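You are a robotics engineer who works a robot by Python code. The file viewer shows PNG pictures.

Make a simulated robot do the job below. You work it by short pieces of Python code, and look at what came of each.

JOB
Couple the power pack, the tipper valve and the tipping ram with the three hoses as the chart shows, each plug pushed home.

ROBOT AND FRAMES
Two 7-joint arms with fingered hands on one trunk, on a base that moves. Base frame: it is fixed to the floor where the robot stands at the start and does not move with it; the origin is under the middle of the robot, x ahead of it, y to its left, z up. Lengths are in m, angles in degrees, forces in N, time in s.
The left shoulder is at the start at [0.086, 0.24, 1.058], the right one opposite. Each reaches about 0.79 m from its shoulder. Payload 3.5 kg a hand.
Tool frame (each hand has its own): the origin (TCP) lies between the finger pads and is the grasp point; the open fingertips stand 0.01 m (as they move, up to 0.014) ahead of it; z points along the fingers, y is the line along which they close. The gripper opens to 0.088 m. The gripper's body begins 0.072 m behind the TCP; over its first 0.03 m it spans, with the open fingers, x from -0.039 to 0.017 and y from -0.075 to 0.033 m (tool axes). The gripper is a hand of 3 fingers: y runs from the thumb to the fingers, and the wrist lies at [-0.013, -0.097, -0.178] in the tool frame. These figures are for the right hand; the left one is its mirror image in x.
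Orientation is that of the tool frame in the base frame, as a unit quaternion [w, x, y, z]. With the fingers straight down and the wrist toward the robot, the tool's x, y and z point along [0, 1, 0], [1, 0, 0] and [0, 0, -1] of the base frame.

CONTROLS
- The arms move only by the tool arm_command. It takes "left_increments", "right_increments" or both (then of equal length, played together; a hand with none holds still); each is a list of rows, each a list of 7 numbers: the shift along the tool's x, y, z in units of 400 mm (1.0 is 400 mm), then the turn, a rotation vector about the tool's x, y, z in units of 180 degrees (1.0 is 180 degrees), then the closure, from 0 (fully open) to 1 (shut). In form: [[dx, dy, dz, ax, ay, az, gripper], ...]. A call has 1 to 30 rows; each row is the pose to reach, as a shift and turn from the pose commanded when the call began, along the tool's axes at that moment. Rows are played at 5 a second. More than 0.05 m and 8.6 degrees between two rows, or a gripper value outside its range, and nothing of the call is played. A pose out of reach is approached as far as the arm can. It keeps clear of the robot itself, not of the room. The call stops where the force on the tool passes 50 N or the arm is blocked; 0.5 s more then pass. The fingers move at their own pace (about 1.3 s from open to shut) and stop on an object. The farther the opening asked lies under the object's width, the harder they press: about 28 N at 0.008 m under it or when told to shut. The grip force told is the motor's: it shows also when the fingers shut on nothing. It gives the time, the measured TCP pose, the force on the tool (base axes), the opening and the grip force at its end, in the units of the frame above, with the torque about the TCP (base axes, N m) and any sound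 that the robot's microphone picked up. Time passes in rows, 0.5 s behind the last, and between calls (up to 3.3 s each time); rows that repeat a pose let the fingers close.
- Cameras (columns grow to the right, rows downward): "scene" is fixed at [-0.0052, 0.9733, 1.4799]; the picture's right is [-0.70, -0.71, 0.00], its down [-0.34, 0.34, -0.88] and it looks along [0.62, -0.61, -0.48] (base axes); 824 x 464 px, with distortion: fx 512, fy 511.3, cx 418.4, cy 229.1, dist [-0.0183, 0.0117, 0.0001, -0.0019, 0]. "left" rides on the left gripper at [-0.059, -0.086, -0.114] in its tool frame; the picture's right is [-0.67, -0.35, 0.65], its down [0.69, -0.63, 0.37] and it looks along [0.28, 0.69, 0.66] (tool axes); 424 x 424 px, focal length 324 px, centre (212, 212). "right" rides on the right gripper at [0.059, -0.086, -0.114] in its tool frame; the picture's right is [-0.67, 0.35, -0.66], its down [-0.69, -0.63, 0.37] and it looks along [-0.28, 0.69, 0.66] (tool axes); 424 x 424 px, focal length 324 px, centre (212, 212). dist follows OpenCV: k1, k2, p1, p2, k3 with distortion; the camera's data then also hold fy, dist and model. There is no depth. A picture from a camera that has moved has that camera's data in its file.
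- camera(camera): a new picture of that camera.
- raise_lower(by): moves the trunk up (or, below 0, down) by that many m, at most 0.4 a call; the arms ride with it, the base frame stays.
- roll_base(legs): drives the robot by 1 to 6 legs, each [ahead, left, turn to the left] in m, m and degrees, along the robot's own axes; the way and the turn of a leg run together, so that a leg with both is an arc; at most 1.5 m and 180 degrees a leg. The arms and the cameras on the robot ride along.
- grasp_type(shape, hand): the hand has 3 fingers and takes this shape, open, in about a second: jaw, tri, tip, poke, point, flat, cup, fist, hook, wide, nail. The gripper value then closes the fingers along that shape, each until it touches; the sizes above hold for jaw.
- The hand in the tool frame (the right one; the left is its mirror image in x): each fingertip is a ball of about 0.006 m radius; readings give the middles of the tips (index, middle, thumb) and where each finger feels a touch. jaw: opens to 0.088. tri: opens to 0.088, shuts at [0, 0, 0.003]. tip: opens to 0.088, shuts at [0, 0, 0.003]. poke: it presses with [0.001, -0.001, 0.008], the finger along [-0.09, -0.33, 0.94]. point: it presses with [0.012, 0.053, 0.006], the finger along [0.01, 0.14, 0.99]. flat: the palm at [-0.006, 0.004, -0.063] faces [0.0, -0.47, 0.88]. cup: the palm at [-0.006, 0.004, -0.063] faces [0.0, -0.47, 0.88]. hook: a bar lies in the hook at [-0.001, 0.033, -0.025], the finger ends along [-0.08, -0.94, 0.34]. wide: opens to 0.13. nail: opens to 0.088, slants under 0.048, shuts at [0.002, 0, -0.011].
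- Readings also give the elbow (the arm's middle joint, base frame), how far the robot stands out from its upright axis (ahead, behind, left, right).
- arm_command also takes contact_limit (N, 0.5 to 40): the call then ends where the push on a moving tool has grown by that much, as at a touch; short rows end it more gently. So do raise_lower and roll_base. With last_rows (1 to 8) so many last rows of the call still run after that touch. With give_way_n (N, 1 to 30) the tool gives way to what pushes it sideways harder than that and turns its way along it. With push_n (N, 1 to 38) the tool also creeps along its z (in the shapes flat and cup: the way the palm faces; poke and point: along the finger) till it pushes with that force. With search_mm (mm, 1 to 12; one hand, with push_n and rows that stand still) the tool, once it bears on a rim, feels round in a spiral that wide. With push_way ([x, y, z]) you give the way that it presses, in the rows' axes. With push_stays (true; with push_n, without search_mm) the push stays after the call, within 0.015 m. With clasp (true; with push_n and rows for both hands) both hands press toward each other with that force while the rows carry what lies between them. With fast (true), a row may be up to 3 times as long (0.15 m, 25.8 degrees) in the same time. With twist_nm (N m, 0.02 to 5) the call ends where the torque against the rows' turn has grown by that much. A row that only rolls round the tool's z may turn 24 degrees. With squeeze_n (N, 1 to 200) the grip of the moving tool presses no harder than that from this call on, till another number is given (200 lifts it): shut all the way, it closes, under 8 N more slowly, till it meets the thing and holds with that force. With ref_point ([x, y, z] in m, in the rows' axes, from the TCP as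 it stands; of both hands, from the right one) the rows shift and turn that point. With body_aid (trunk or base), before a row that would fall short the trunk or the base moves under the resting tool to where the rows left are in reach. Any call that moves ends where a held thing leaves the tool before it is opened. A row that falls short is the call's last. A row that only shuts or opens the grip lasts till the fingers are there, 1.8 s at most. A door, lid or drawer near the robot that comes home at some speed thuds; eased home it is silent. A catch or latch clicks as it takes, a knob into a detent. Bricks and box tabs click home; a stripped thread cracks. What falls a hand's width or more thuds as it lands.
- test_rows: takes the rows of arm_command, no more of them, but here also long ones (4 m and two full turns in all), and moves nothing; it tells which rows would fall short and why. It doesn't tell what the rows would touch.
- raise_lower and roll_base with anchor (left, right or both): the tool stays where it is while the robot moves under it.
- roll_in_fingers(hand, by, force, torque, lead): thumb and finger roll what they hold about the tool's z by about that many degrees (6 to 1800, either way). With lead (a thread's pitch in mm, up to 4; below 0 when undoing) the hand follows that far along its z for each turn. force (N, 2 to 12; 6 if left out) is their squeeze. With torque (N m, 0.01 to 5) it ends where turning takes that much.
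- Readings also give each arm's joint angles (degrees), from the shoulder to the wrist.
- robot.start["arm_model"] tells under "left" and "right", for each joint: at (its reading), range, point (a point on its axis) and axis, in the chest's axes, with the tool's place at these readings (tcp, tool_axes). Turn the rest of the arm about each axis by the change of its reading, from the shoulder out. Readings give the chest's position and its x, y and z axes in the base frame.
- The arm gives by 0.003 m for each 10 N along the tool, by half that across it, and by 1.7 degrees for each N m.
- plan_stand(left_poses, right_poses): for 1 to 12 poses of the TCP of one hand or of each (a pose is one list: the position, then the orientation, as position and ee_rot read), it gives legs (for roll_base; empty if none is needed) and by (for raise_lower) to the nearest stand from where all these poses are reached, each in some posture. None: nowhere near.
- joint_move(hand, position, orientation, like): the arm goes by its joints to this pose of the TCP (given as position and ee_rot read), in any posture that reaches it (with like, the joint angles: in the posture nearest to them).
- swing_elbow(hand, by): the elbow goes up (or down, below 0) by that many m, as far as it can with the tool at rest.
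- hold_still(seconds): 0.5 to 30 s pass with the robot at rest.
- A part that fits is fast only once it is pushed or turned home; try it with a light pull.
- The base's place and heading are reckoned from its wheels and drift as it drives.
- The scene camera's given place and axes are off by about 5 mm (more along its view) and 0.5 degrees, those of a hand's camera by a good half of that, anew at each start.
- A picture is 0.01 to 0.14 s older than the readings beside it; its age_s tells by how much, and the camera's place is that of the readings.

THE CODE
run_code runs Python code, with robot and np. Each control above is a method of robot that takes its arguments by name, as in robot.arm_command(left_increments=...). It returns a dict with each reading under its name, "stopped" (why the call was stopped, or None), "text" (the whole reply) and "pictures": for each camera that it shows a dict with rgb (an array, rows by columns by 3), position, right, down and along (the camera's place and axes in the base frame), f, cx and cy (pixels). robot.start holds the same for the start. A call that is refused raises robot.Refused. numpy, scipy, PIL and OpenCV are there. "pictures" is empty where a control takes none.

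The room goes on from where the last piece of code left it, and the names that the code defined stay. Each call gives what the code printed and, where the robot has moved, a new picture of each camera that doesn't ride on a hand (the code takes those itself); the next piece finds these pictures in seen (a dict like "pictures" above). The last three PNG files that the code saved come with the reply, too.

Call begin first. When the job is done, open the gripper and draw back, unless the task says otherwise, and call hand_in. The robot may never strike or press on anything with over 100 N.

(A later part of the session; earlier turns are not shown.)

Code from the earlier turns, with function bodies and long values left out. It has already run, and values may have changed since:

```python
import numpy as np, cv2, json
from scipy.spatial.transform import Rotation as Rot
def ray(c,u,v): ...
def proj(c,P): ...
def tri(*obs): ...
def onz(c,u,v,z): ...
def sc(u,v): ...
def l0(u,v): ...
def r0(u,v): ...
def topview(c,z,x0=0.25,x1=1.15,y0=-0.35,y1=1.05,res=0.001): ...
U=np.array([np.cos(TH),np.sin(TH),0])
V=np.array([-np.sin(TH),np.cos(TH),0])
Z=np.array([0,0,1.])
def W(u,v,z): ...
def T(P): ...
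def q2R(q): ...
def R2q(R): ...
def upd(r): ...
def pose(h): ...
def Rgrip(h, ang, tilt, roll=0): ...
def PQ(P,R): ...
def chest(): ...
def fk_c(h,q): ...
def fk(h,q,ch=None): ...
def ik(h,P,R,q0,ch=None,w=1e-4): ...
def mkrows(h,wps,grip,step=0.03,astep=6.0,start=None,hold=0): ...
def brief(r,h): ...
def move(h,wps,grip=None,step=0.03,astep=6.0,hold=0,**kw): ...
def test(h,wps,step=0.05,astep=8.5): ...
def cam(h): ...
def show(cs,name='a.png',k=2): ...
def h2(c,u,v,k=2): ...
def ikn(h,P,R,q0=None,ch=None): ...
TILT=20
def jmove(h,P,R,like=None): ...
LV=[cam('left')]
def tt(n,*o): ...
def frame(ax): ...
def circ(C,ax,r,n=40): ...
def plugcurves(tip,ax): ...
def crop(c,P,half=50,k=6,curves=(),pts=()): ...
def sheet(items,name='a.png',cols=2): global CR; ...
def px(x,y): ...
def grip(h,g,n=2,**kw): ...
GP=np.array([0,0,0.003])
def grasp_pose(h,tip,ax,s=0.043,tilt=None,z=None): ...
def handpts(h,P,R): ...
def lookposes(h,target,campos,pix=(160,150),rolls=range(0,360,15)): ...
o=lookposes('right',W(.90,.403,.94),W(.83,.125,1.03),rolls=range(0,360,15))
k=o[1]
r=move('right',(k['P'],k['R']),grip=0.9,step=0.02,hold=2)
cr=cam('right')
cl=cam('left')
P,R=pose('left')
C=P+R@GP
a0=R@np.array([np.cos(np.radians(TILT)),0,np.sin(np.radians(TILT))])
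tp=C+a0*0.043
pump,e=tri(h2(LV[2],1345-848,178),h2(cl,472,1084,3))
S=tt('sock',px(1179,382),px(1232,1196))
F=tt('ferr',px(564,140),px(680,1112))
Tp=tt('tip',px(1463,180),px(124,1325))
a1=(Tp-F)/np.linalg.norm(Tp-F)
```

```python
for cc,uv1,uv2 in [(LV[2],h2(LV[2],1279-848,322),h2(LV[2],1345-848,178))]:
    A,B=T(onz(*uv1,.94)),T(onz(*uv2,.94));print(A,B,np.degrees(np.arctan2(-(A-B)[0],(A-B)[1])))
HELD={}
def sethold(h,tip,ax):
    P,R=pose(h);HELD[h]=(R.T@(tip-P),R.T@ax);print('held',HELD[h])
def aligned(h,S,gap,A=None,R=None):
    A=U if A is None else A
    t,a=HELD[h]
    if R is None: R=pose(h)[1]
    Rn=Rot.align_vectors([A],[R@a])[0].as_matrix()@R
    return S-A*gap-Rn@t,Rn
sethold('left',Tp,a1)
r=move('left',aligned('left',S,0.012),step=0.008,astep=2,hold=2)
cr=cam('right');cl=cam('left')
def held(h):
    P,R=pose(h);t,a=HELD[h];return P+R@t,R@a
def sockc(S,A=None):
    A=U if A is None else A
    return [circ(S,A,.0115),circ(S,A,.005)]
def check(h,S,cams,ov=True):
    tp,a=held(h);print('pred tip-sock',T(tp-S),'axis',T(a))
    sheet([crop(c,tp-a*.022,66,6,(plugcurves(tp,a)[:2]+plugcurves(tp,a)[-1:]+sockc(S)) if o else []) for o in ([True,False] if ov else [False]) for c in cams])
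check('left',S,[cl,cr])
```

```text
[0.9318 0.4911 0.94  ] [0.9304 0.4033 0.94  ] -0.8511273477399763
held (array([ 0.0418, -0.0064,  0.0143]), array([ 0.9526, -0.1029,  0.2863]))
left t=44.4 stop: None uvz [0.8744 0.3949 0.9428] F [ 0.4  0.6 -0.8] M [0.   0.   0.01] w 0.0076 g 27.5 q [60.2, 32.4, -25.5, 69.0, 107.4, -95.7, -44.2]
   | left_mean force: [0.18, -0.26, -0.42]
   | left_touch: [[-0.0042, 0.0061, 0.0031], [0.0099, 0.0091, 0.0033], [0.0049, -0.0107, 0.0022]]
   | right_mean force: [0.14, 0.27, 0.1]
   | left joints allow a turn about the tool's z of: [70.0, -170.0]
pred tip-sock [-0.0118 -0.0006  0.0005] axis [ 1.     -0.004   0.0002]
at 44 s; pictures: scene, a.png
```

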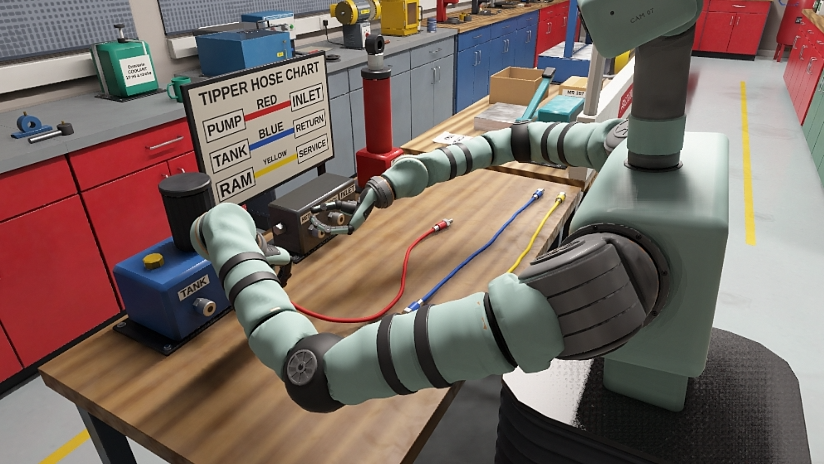

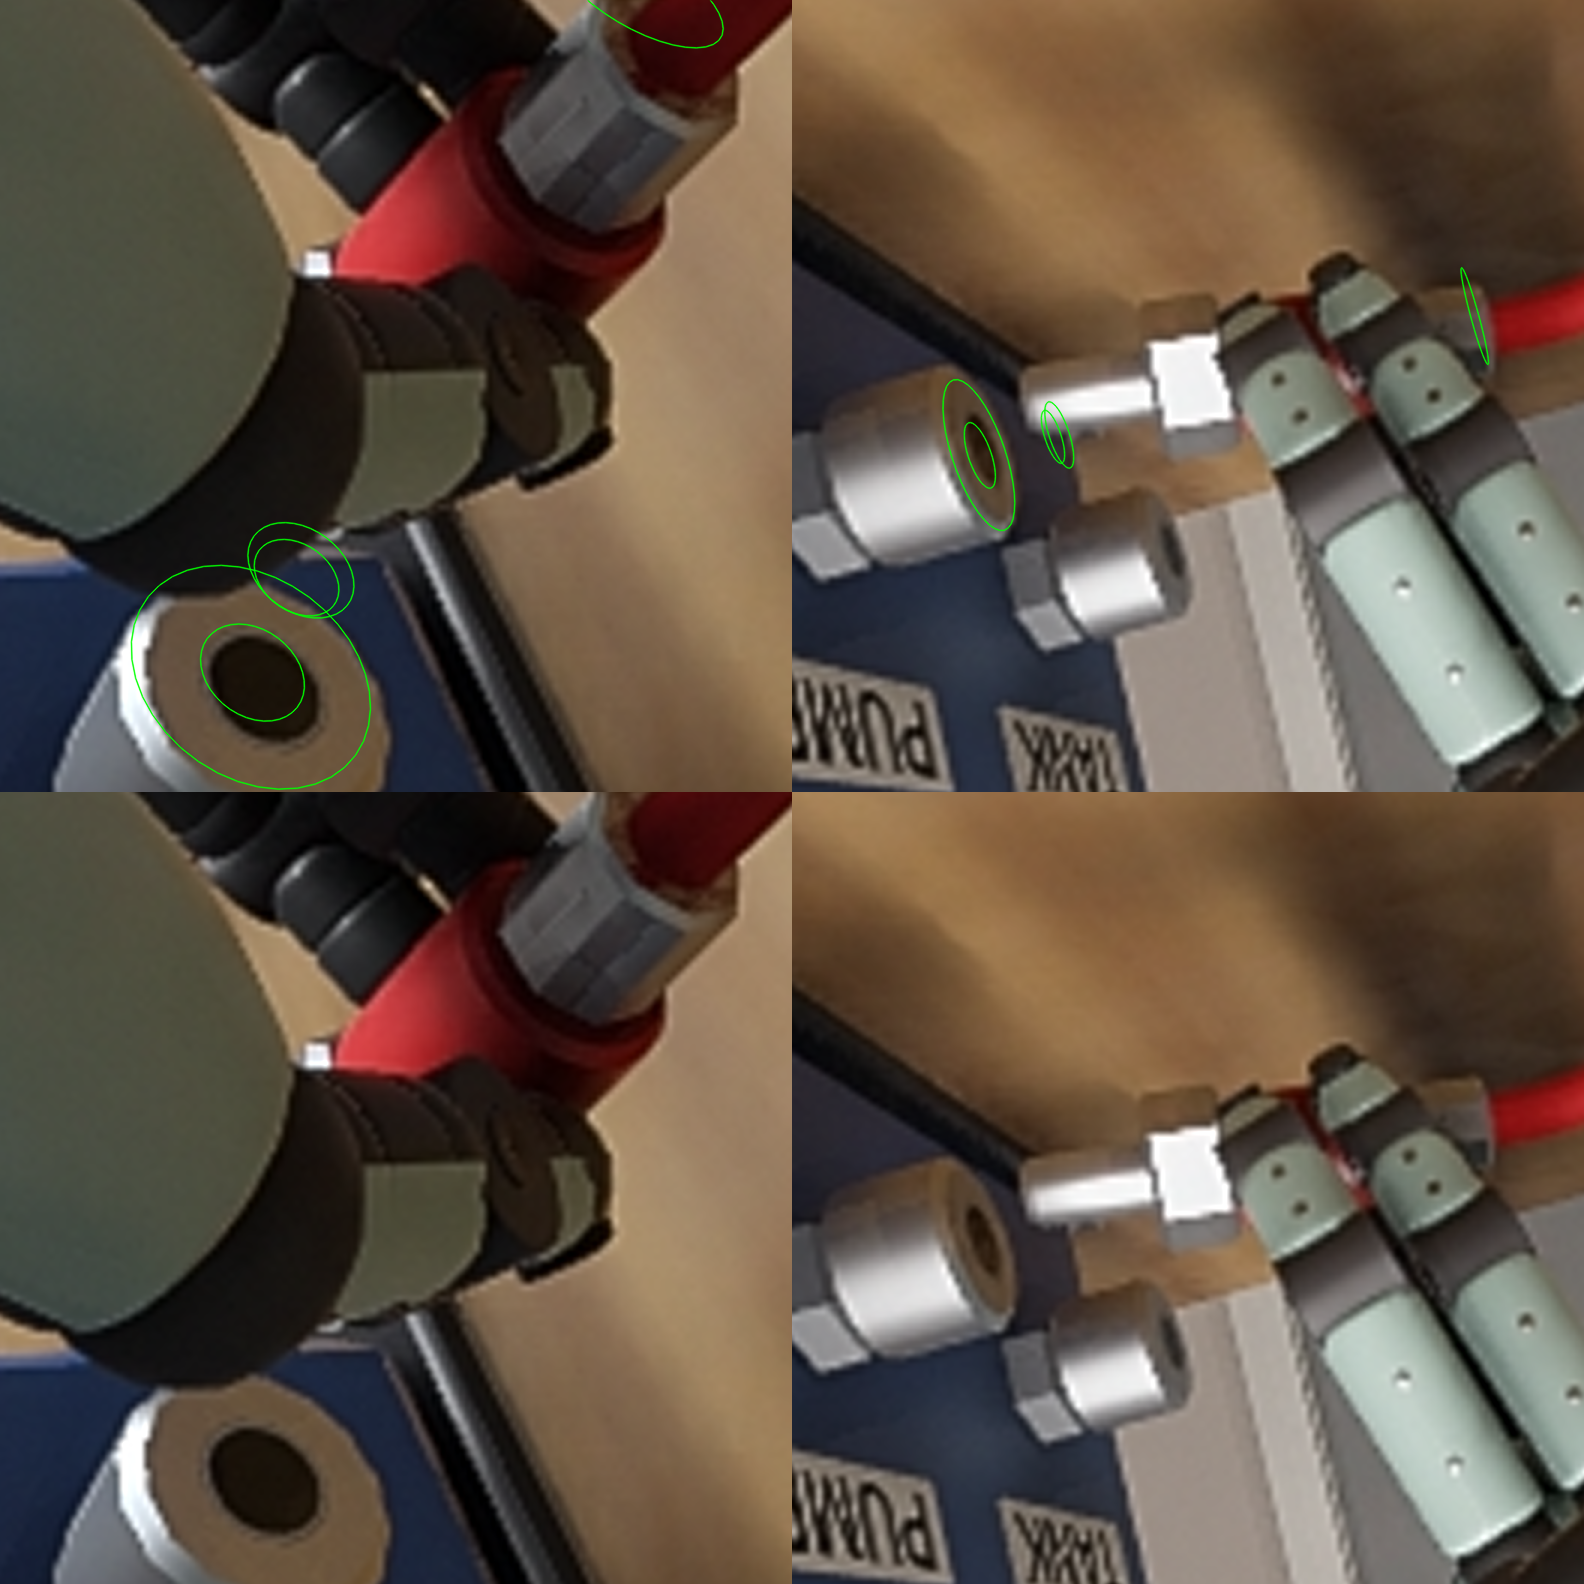

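```python
its=[]
tp,a=held('left')
for i in range(4):
    r=upd(robot.hold_still(seconds=1.0));print(r['left_gripper_force'],r['left_gripper_width'],r['left_fingertips'],r['left_touch'])
    cl=cam('left');cr=cam('right')
    its+=[crop(cl,tp-a*.035,60,3),crop(cr,tp-a*.022,60,3)]
sheet(its,cols=4)
```

```text
28.0 0.0077 [[-0.0053, 0.0092, 0.0046], [0.0082, 0.0104, 0.004], [0.0008, -0.0151, 0.0022]] [[-0.005, 0.0064, 0.0028], [0.0099, 0.0073, 0.0043], [0.0016, -0.012, 0.002]]
27.7 0.0072 [[-0.0053, 0.0092, 0.0046], [0.0086, 0.0099, 0.004], [-0.0012, -0.0152, 0.0027]] [[-0.0045, 0.0071, 0.0047], [0.009, 0.0059, 0.0041], [-0.0011, -0.011, 0.0032]]
28.4 0.0072 [[-0.0053, 0.0092, 0.0046], [0.0086, 0.0099, 0.004], [-0.0024, -0.0152, 0.0027]] [[-0.0047, 0.0082, 0.0044], [0.0095, 0.0062, 0.0045], [-0.0008, -0.0122, 0.0028]]
27.9 0.0073 [[-0.0045, 0.01, 0.0041], [0.0091, 0.01, 0.0038], [-0.0008, -0.0146, 0.0019]] [[-0.0057, 0.0072, 0.0037], [0.008, 0.0051, 0.0045], [-0.0019, -0.0115, 0.0029]]
at 48 s; pictures: scene, a.png
```

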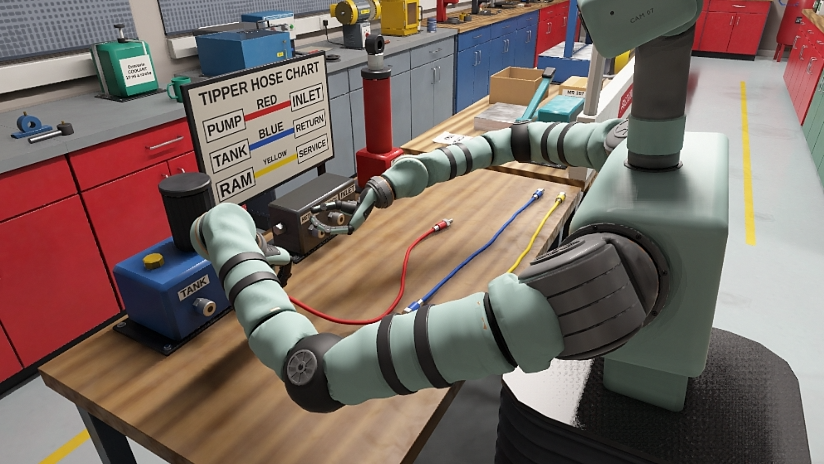

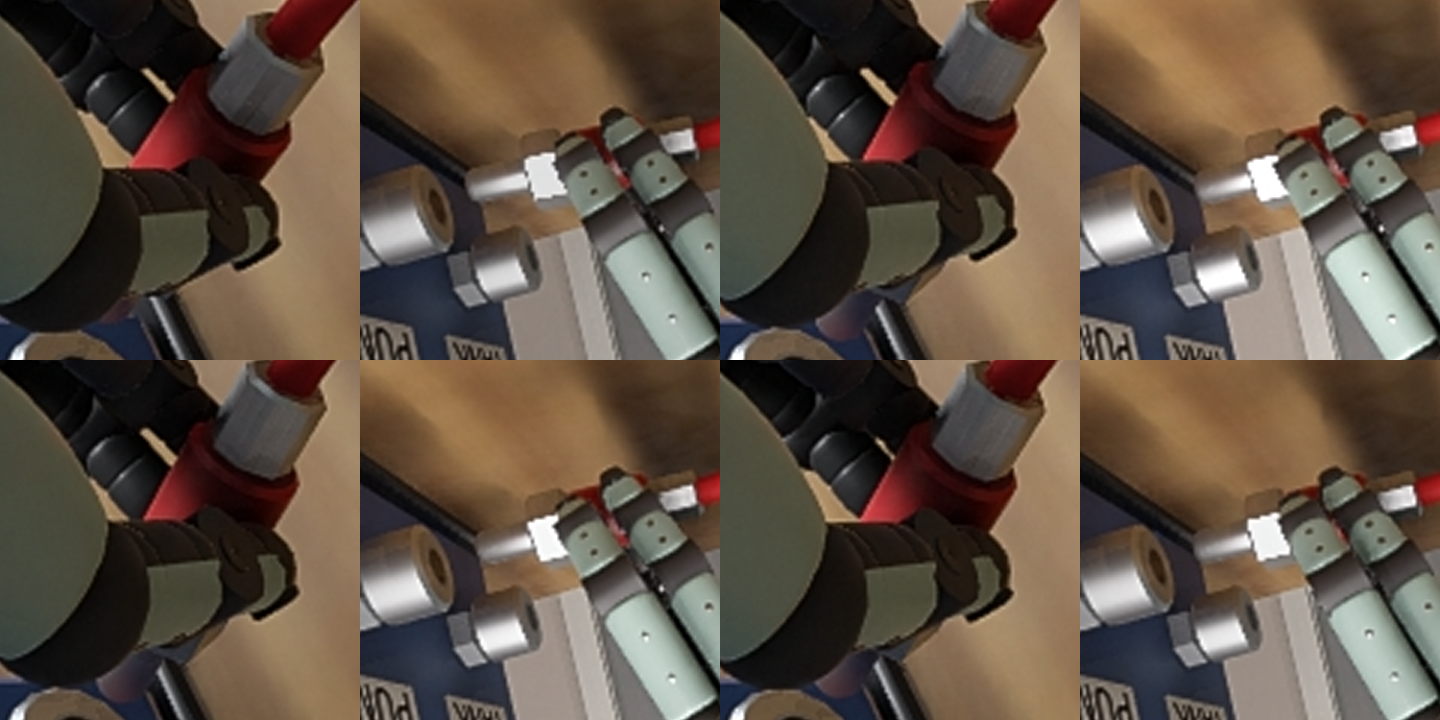

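```python
def watch(h,n=8,dt=1.0):
    its=[];tp,a=held(h)
    for i in range(n):
        r=upd(robot.hold_still(seconds=dt));print(r[h+'_gripper_force'],r[h+'_gripper_width'],r[h+'_fingertips'],r.get(h+'_touch'))
        c=cam(h);its+=[crop(c,tp-a*.035,66,3,plugcurves(tp,a)[:1]+plugcurves(tp,a)[-1:])]
    sheet(its,cols=4)
watch('left')
```

```text
27.6 0.0073 [[-0.0045, 0.01, 0.0041], [0.0091, 0.01, 0.0038], [-0.0008, -0.0146, 0.0019]] [[-0.0055, 0.0072, 0.004], [0.0078, 0.0062, 0.0035], [-0.0009, -0.0112, 0.0036]]
28.6 0.0072 [[-0.0045, 0.01, 0.0041], [0.0091, 0.01, 0.0038], [0.0003, -0.0153, 0.0018]] [[-0.0057, 0.0069, 0.0035], [0.0092, 0.0066, 0.0039], [-0.0004, -0.0115, 0.0029]]
27.6 0.0072 [[-0.0045, 0.01, 0.0041], [0.0091, 0.01, 0.0038], [0.0003, -0.0153, 0.0018]] [[-0.005, 0.0069, 0.0038], [0.0088, 0.0073, 0.0034], [0.0002, -0.012, 0.0029]]
27.8 0.0072 [[-0.0045, 0.01, 0.0041], [0.0091, 0.01, 0.0038], [0.0003, -0.0153, 0.0018]] [[-0.0057, 0.0067, 0.0036], [0.0096, 0.0068, 0.0039], [0.0003, -0.0121, 0.0031]]
28.0 0.0072 [[-0.0045, 0.01, 0.0041], [0.0091, 0.01, 0.0038], [0.0003, -0.0153, 0.0018]] [[-0.0046, 0.0073, 0.0039], [0.0086, 0.0074, 0.0034], [-0.0002, -0.0115, 0.0029]]
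27.9 0.0072 [[-0.0045, 0.01, 0.0041], [0.0091, 0.01, 0.0038], [0.0003, -0.0153, 0.0018]] [[-0.0046, 0.0068, 0.0041], [0.01, 0.007, 0.0034], [0.0, -0.0116, 0.003]]
27.9 0.0072 [[-0.0045, 0.01, 0.0041], [0.0091, 0.01, 0.0038], [0.0003, -0.0153, 0.0018]] [[-0.0046, 0.0074, 0.0044], [0.009, 0.0069, 0.004], [0.0003, -0.0123, 0.0028]]
27.9 0.0072 [[-0.0045, 0.01, 0.0041], [0.0091, 0.01, 0.0038], [0.0003, -0.0153, 0.0018]] [[-0.0054, 0.0079, 0.004], [0.0087, 0.0067, 0.0042], [0.0005, -0.0117, 0.0024]]
at 56 s; pictures: scene, a.png
```

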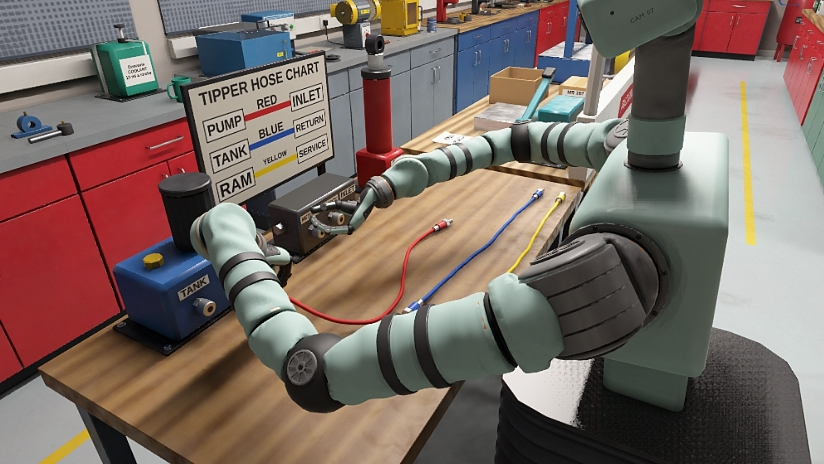

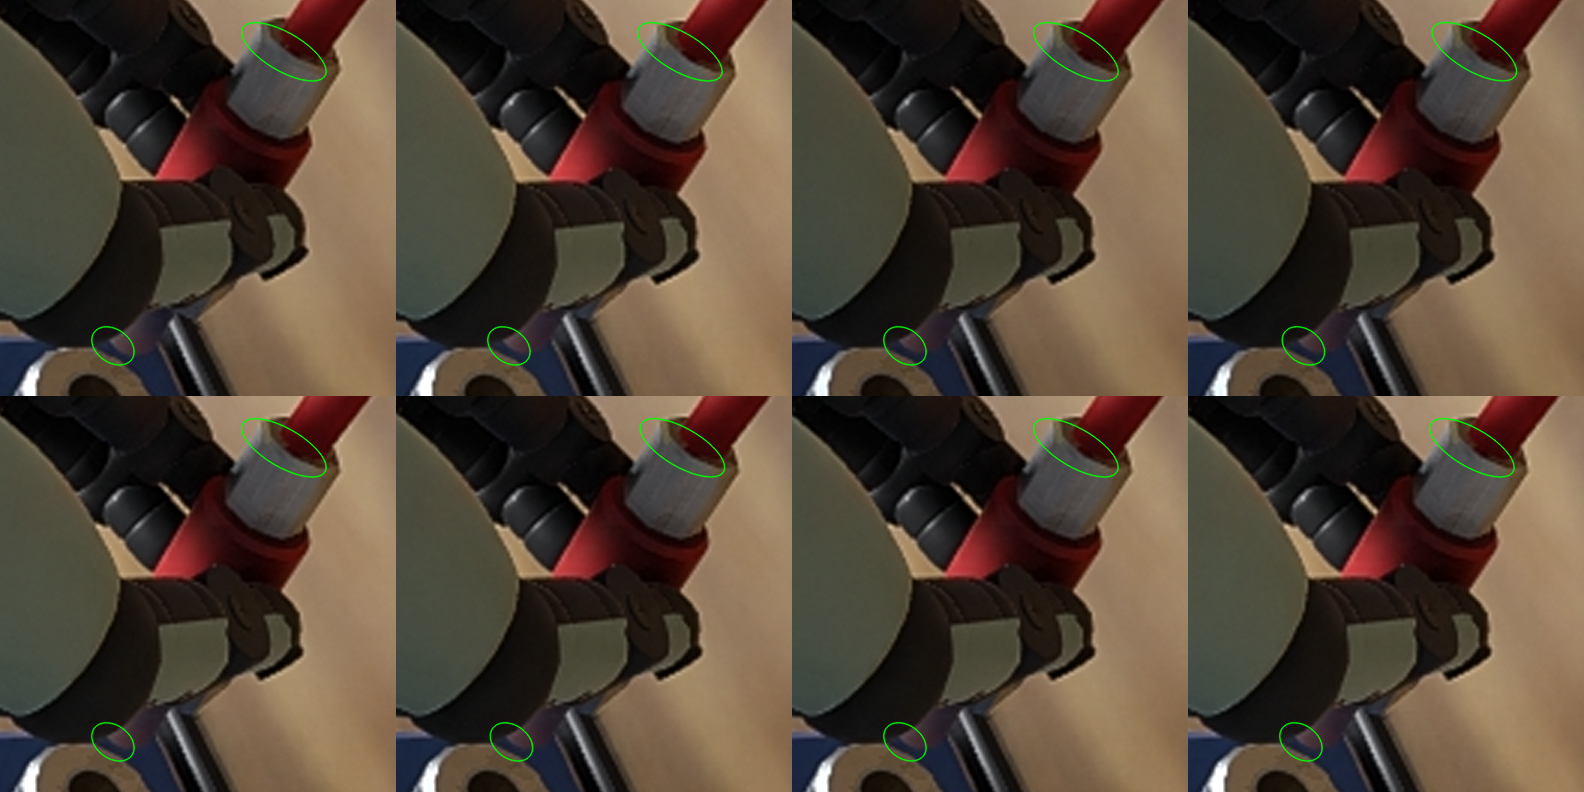

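```python
cr=cam('right');cl=cam('left')
def meas(h,cams,k=7,half=56,ov=False):
    tp,a=held(h)
    sheet([crop(c,X,half,k,(plugcurves(tp,a)[:1]+plugcurves(tp,a)[-1:]) if ov else []) for c in cams for X in (tp+a*.003,tp-a*.05)])
meas('left',[cl,cr],k=10,half=40)
```

```text
at 56 s; pictures: a.png
```

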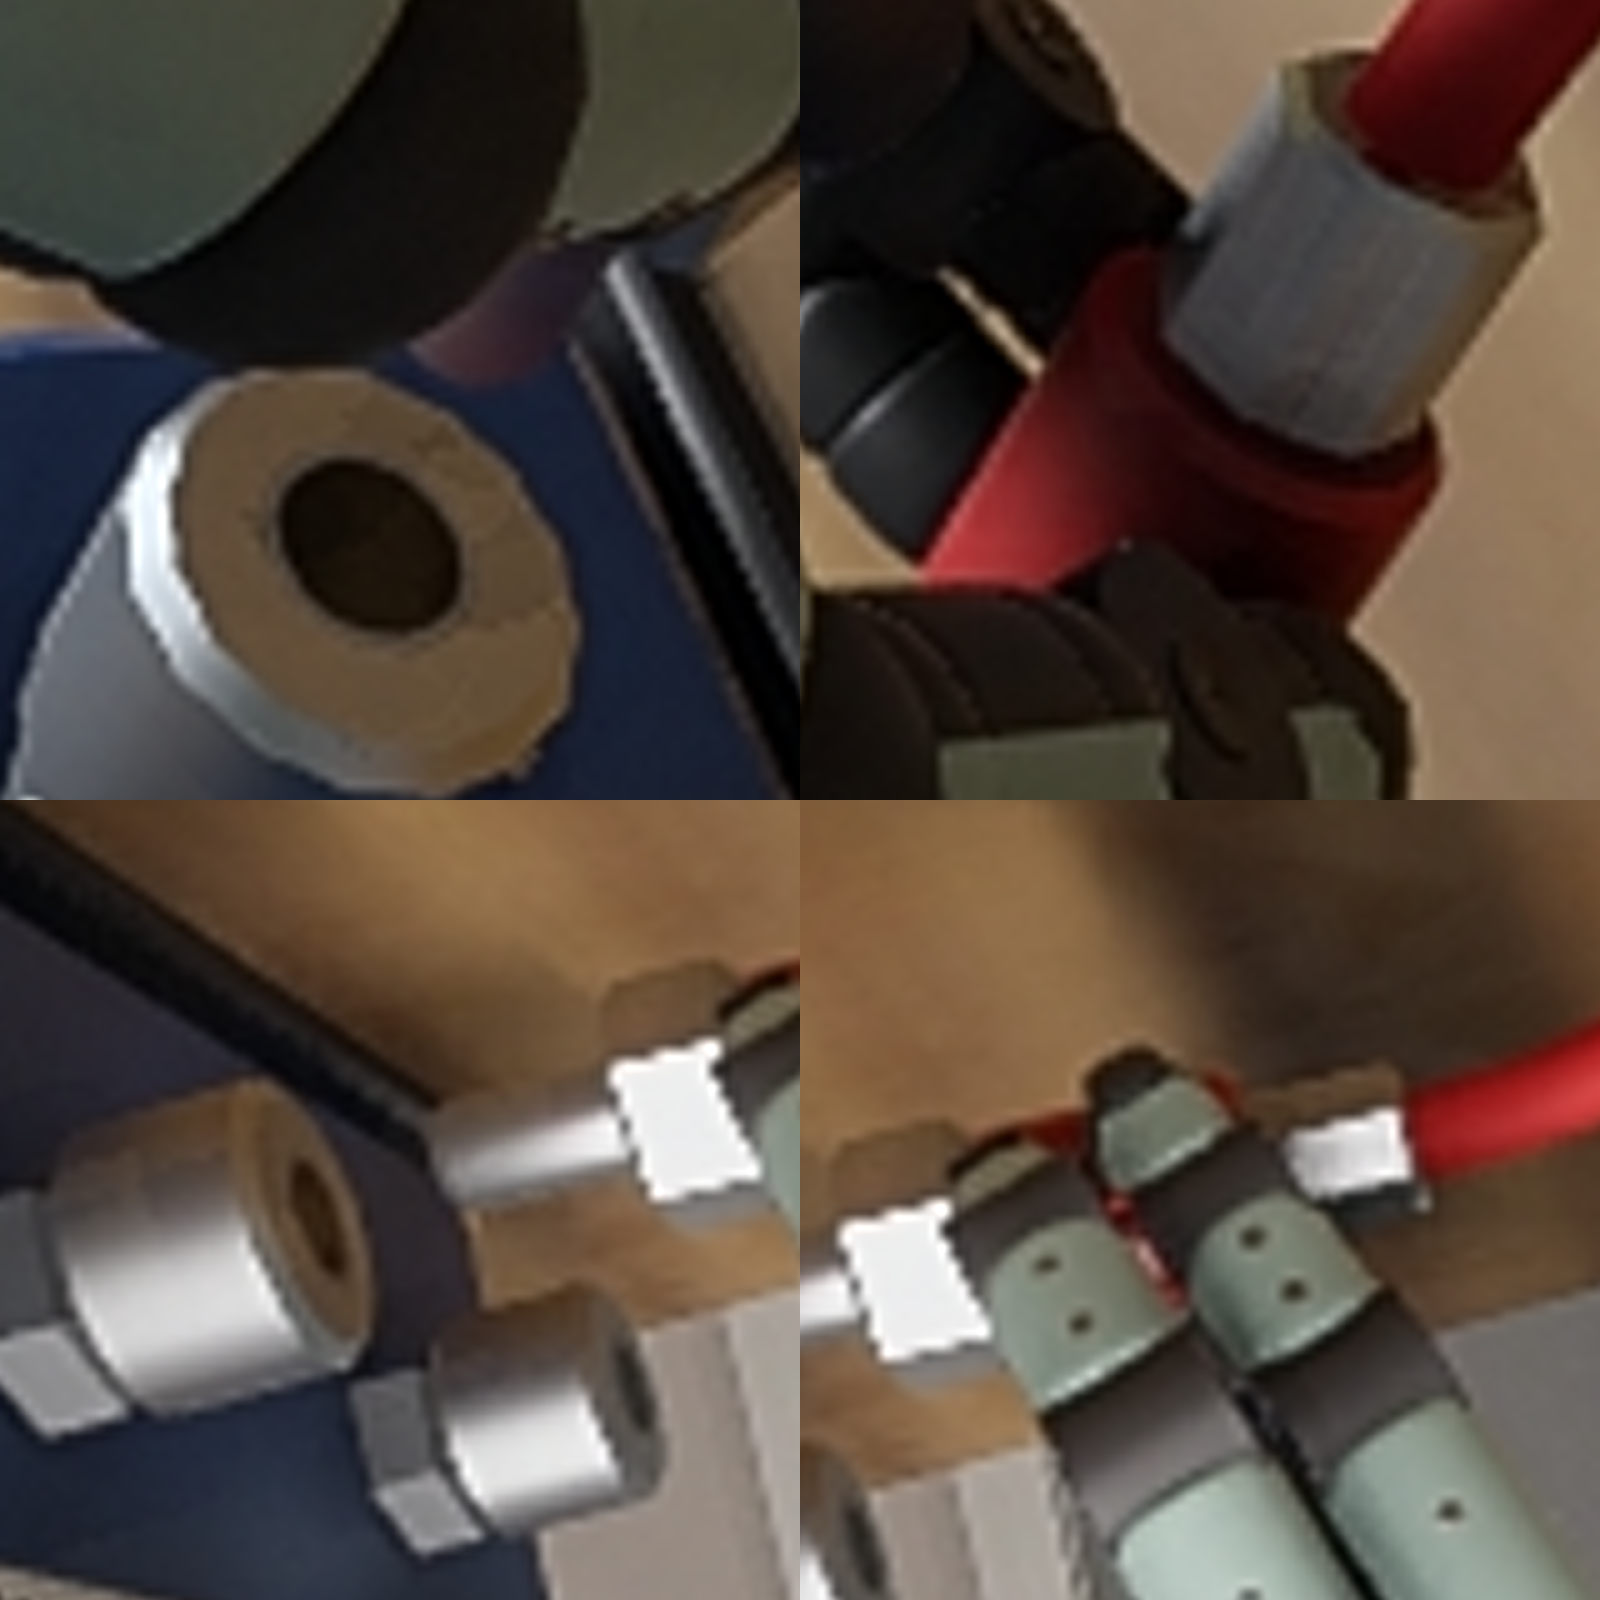

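```python
def update(h,s,t,f):
    global S
    S=tt('sock',*[px(*x) for x in s]);Tp=tt('tip',*[px(*x) for x in t]);F=tt('ferr',*[px(*x) for x in f])
    a1=(Tp-F)/np.linalg.norm(Tp-F);print('axis',T(a1),'len',np.linalg.norm(Tp-F),'tip-sock',T(Tp-S))
    sethold(h,Tp,a1)
update('left',[(369,546),(318,1217)],[(487,320),(440,1165)],[(1415,135),(1412,1135)])
r=move('left',aligned('left',S,0.006),step=0.002,astep=1,hold=2)
r=upd(robot.hold_still(seconds=3))
cr=cam('right');cl=cam('left');meas('left',[cl,cr],k=10,half=40)
```

```text
sock [0.9308 0.3988 0.9396] [0.5 0.5]
tip [0.9172 0.396  0.9383] [0.5 0.5]
ferr [0.8506 0.3991 0.9401] [0.9 0.9]
axis [ 0.9986 -0.0457 -0.027 ] len 0.06664543462419728 tip-sock [-0.0136 -0.0028 -0.0013]
held (array([ 0.0394, -0.0056,  0.0165]), array([ 0.9477, -0.0614,  0.3132]))
left t=57.7 stop: None uvz [0.8819 0.394  0.9422] F [-0.   0.5 -1.2] M [ 0.   -0.02  0.  ] w 0.0072 g 27.5 q [59.8, 32.2, -25.0, 69.2, 104.6, -93.1, -44.3]
   | left_mean force: [0.42, -0.09, -0.95]
   | left_touch: [[-0.0055, 0.0069, 0.0041], [0.0087, 0.0069, 0.0038], [-0.0006, -0.012, 0.0025]]
   | right_mean force: [0.15, -0.08, -0.46]
   | left joints allow a turn about the tool's z of: [60.0, -160.0]
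at 61 s; pictures: scene, a.png
```

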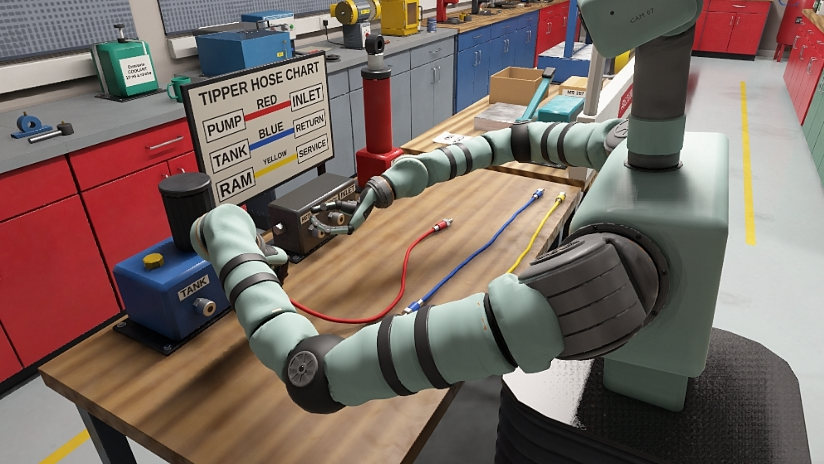

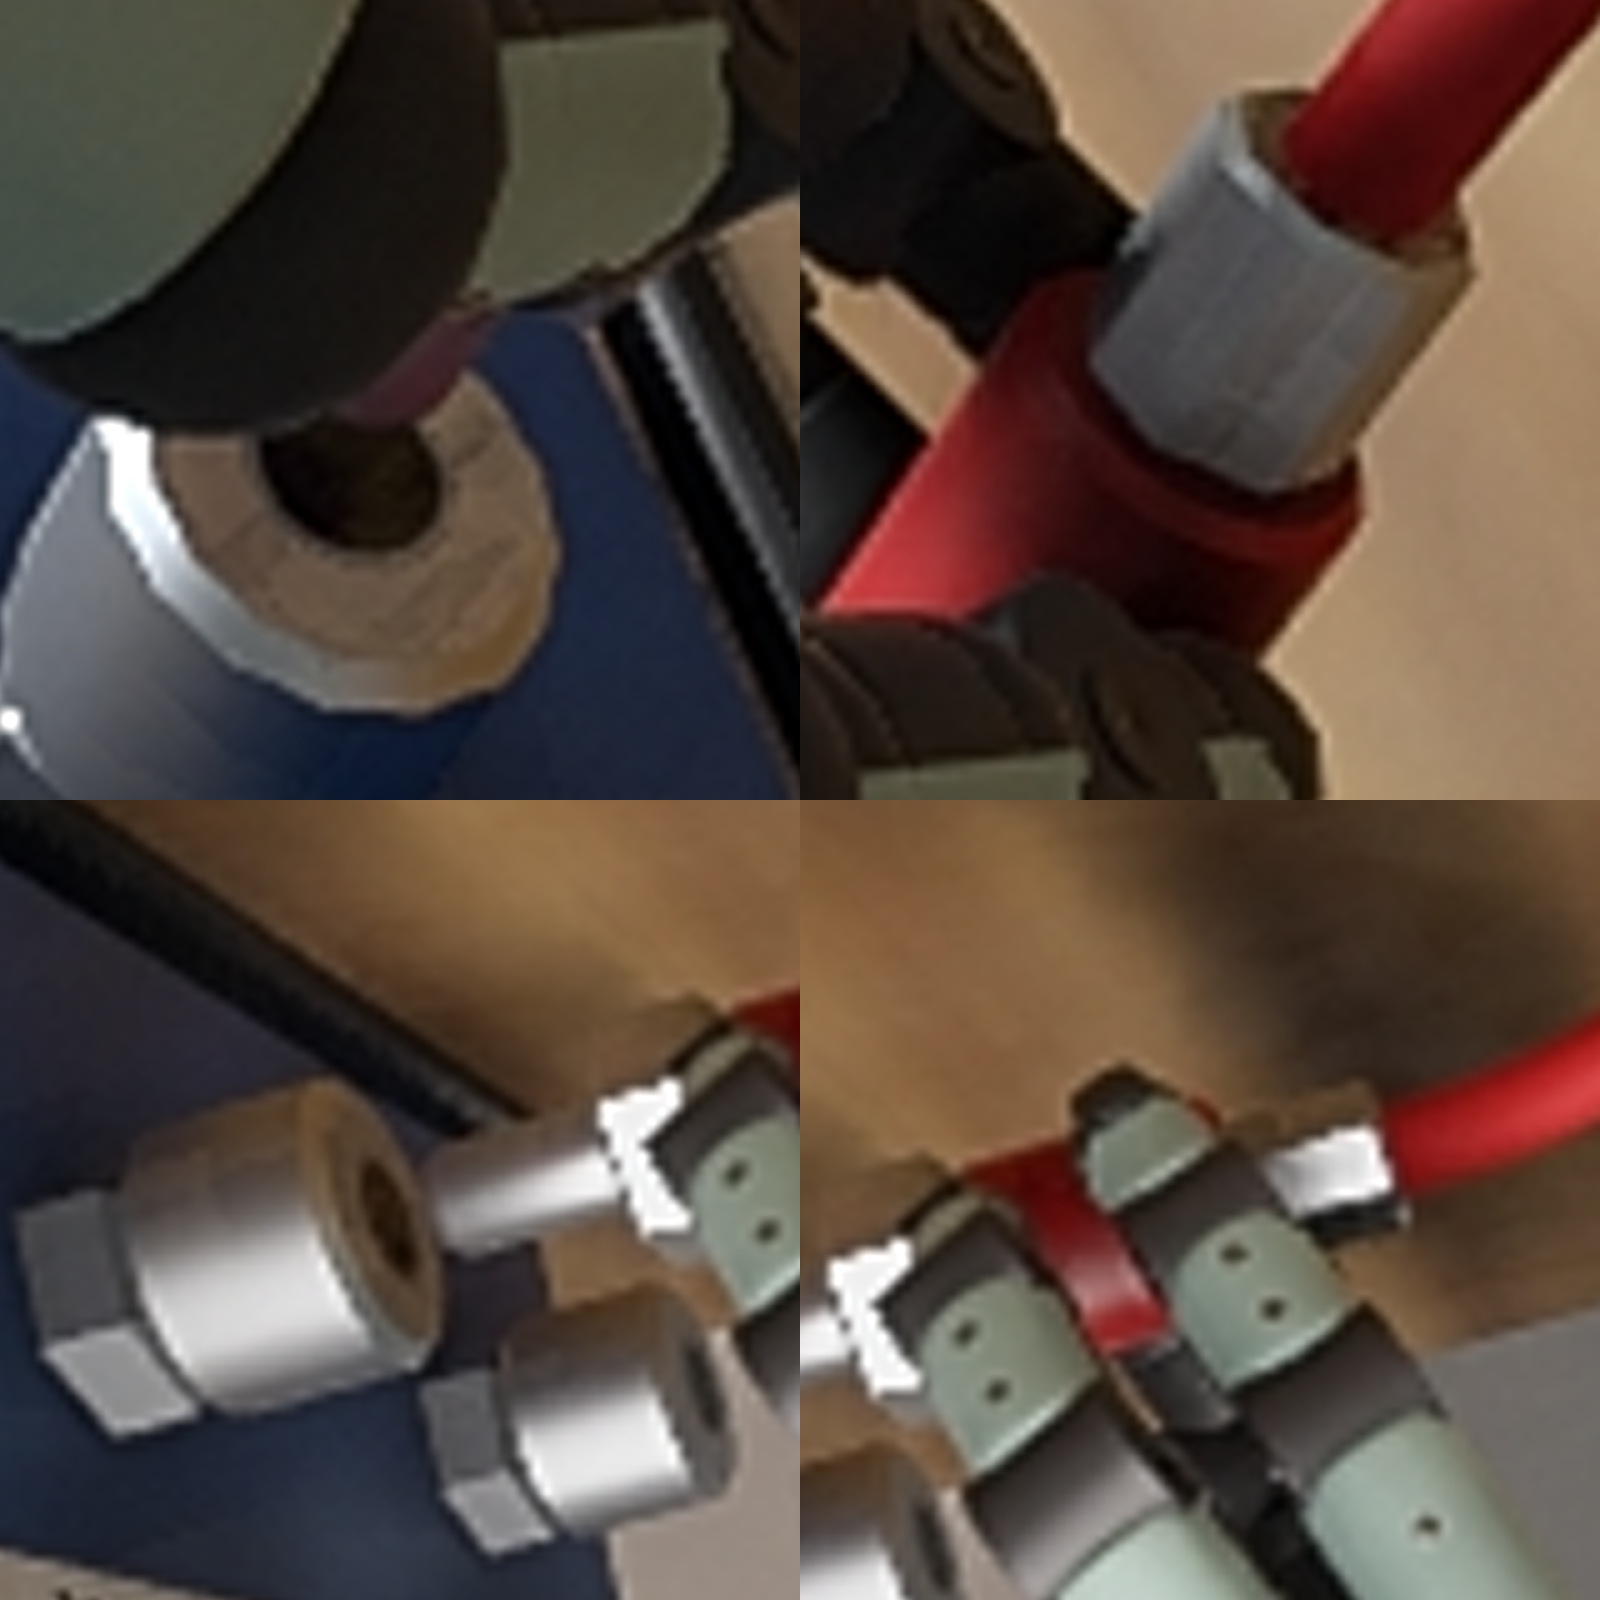

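```python
P,R=pose('left')
r=move('left',(P+U*0.016,R),step=0.002,contact_limit=8,hold=2);print(r['left_fingertips'])
tp,a=held('left');print(T(tp-S))
cr=cam('right');cl=cam('left');meas('left',[cl,cr],k=8,half=50)
```

```text
left t=62.7 stop: stopped in row 7 (left hand): the force on the tool changed by as much as was asked; the commanded pose now lies on the row's line, as far along as the tool got uvz [0.8898 0.3944 0.944 ] F [-5.3 -2.  -1.2] M [-0.01  0.04 -0.07] w 0.0072 g 28.4 q [61.3, 31.3, -25.1, 66.0, 104.3, -92.9, -45.8]
   | left_touch: [[-0.0054, 0.0075, 0.0042], [0.0123, 0.0062, 0.0029], [-0.0009, -0.0122, 0.0027]]
   | left joints allow a turn about the tool's z of: [50.0, -170.0]
   | stopped in row 7 (left hand): the force on the tool changed by as much as was asked; the commanded pose now lies on the row's line, as far along as the tool got
[[-0.0052, 0.0103, 0.0041], [0.0132, 0.0102, 0.0032], [-0.001, -0.0143, 0.0027]]
[ 0.0018 -0.0016  0.0012]
at 63 s; pictures: scene, a.png
```

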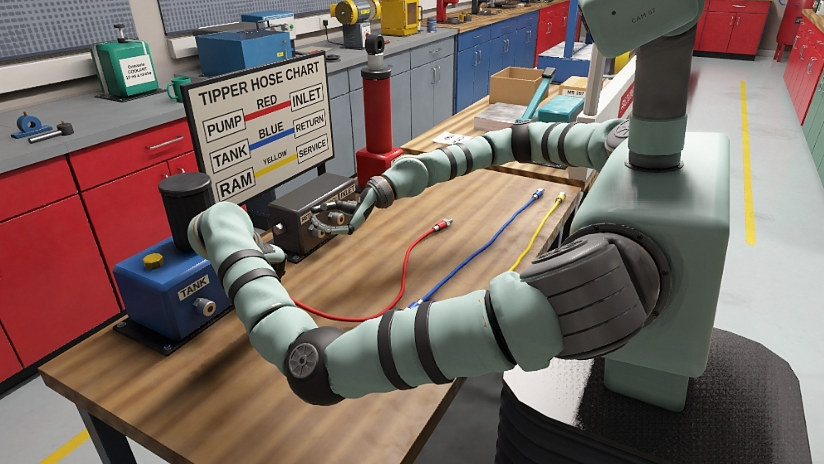

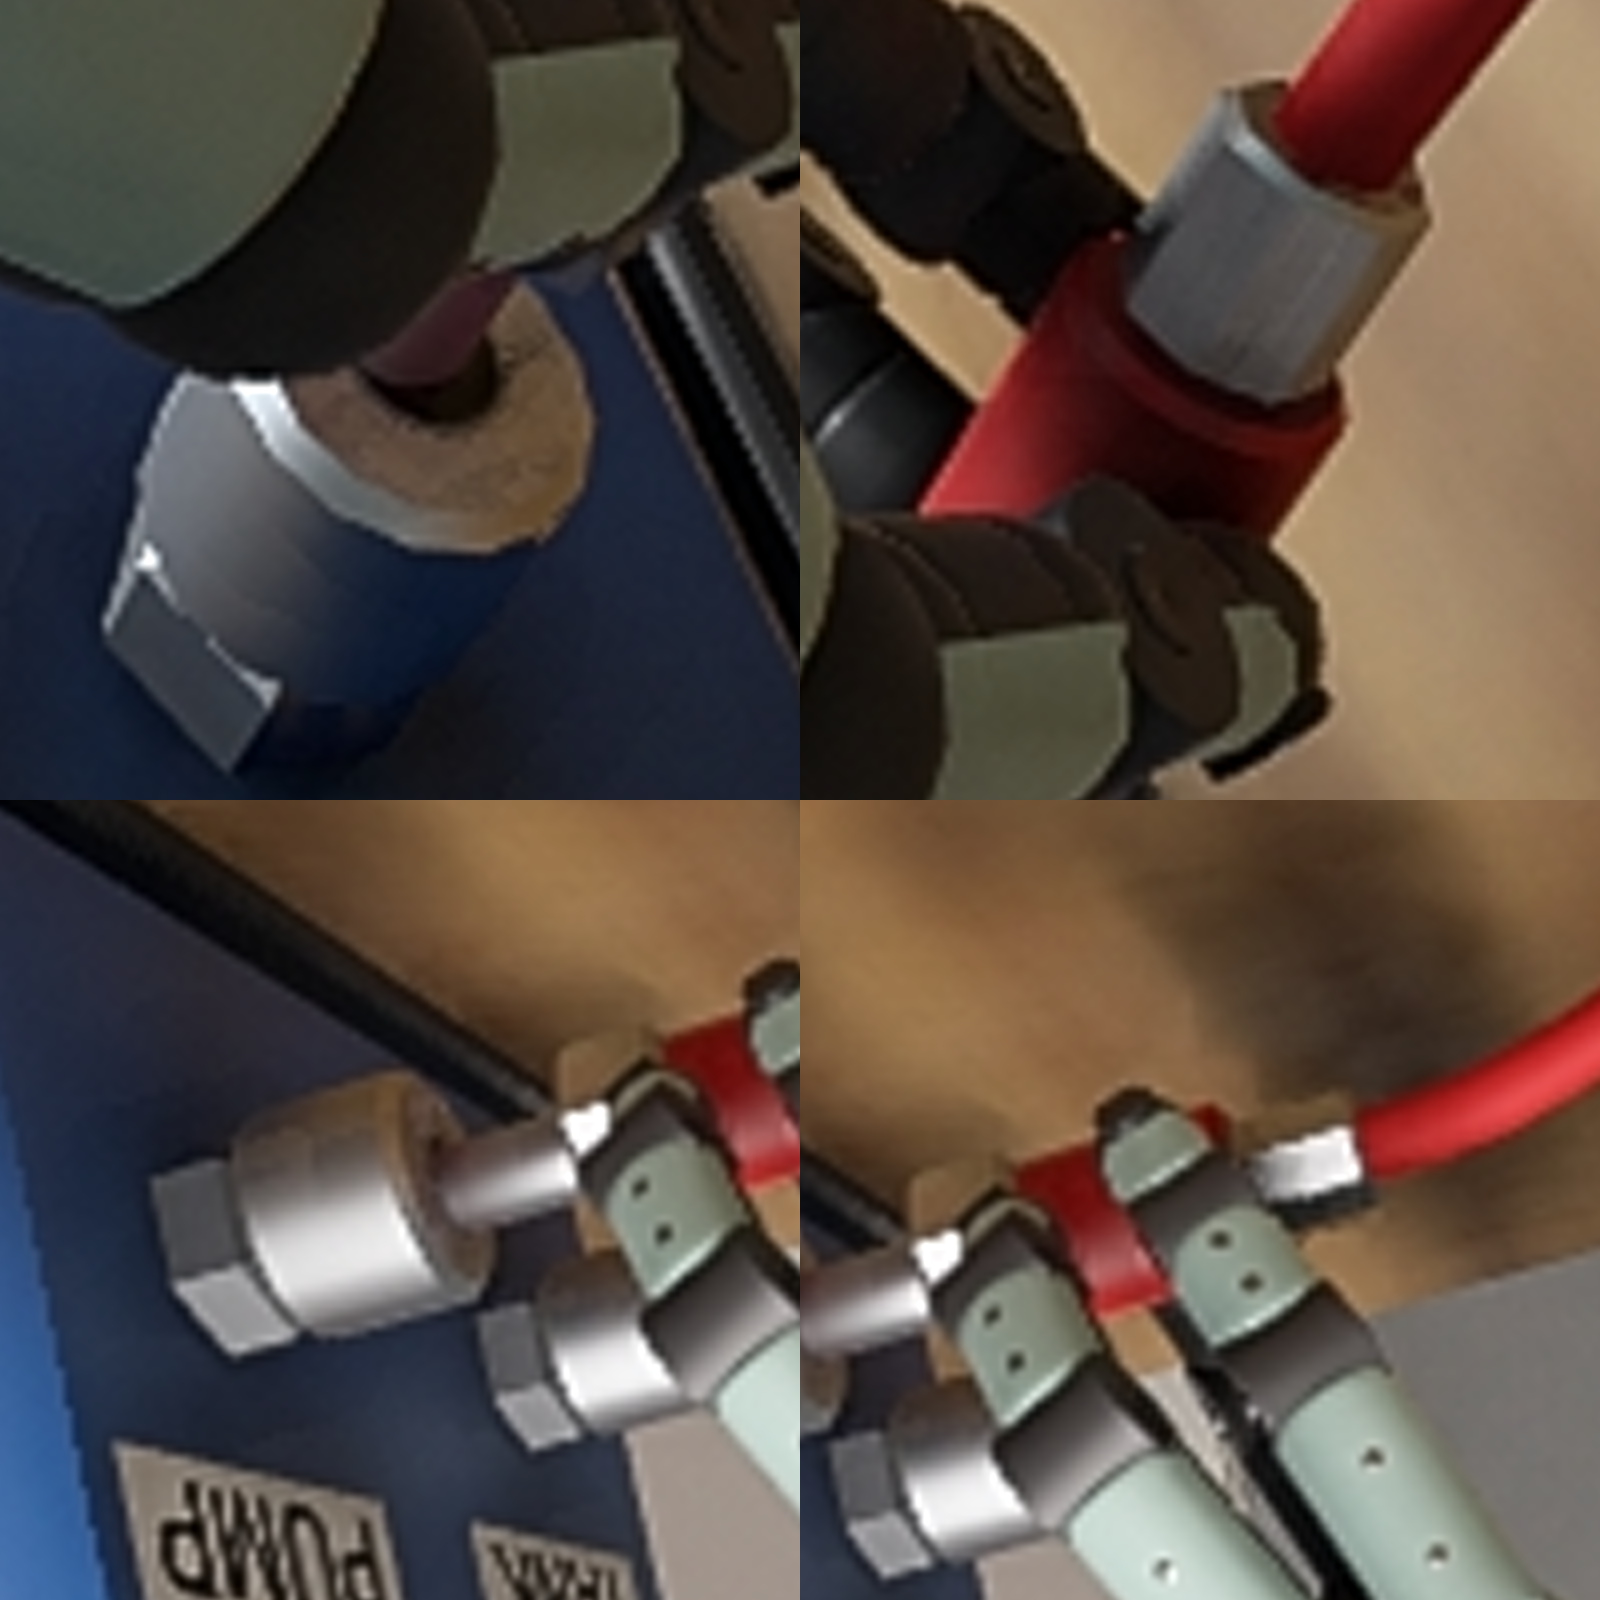

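```python
P,R=pose('left')
r=move('left',[(P-U*0.003,R),(P-U*0.003+V*0.0018-Z*0.001,R)],step=0.002,hold=2)
cr=cam('right');cl=cam('left');tp,a=held('left');print(T(tp-S))
its=[crop(cl,S,40,10),crop(cr,S,40,10)]
P,R=pose('left')
r=move('left',(P+U*0.012,R),step=0.002,contact_limit=8,hold=2);print(r['left_fingertips'])
tp,a=held('left');print(T(tp-S))
cr=cam('right');cl=cam('left');sheet(its+[crop(cl,S,40,10),crop(cr,S,40,10)])
```

```text
left t=64.3 stop: None uvz [0.8861 0.3968 0.9422] F [ 0.2  0.7 -0.9] M [ 0.04 -0.01  0.01] w 0.0069 g 28.4 q [60.3, 31.9, -25.0, 67.7, 104.2, -92.8, -45.1]
   | left_mean force: [0.0, 0.3, -0.81]
   | left_touch: [[-0.0057, 0.0055, 0.0043], [0.0079, 0.0086, 0.0043], [0.0035, -0.0103, 0.002]]
   | right_mean force: [-0.2, 0.18, -0.07]
   | left joints allow a turn about the tool's z of: [60.0, -170.0]
[-0.0019  0.0012 -0.0006]
left t=66.2 stop: stopped in row 7 (left hand): the force on the tool changed by as much as was asked; the commanded pose now lies on the row's line, as far along as the tool got uvz [0.8958 0.3962 0.9432] F [-3.3 -1.9 -1.3] M [-0.02  0.05 -0.06] w 0.0067 g 28.1 q [62.1, 30.7, -24.9, 63.6, 104.2, -92.7, -47.4]
   | left_touch: [[-0.0047, 0.0073, 0.0043], [0.0114, 0.0063, 0.0025], [-0.0007, -0.0119, 0.0032]]
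   | left joints allow a turn about the tool's z of: [40.0, -180.0]
   | stopped in row 7 (left hand): the force on the tool changed by as much as was asked; the commanded pose now lies on the row's line, as far along as the tool got
[[-0.0054, 0.0103, 0.0043], [0.0109, 0.0096, 0.0035], [-0.0014, -0.0157, 0.0032]]
[0.0079 0.0003 0.0005]
at 66 s; pictures: scene, a.png
```

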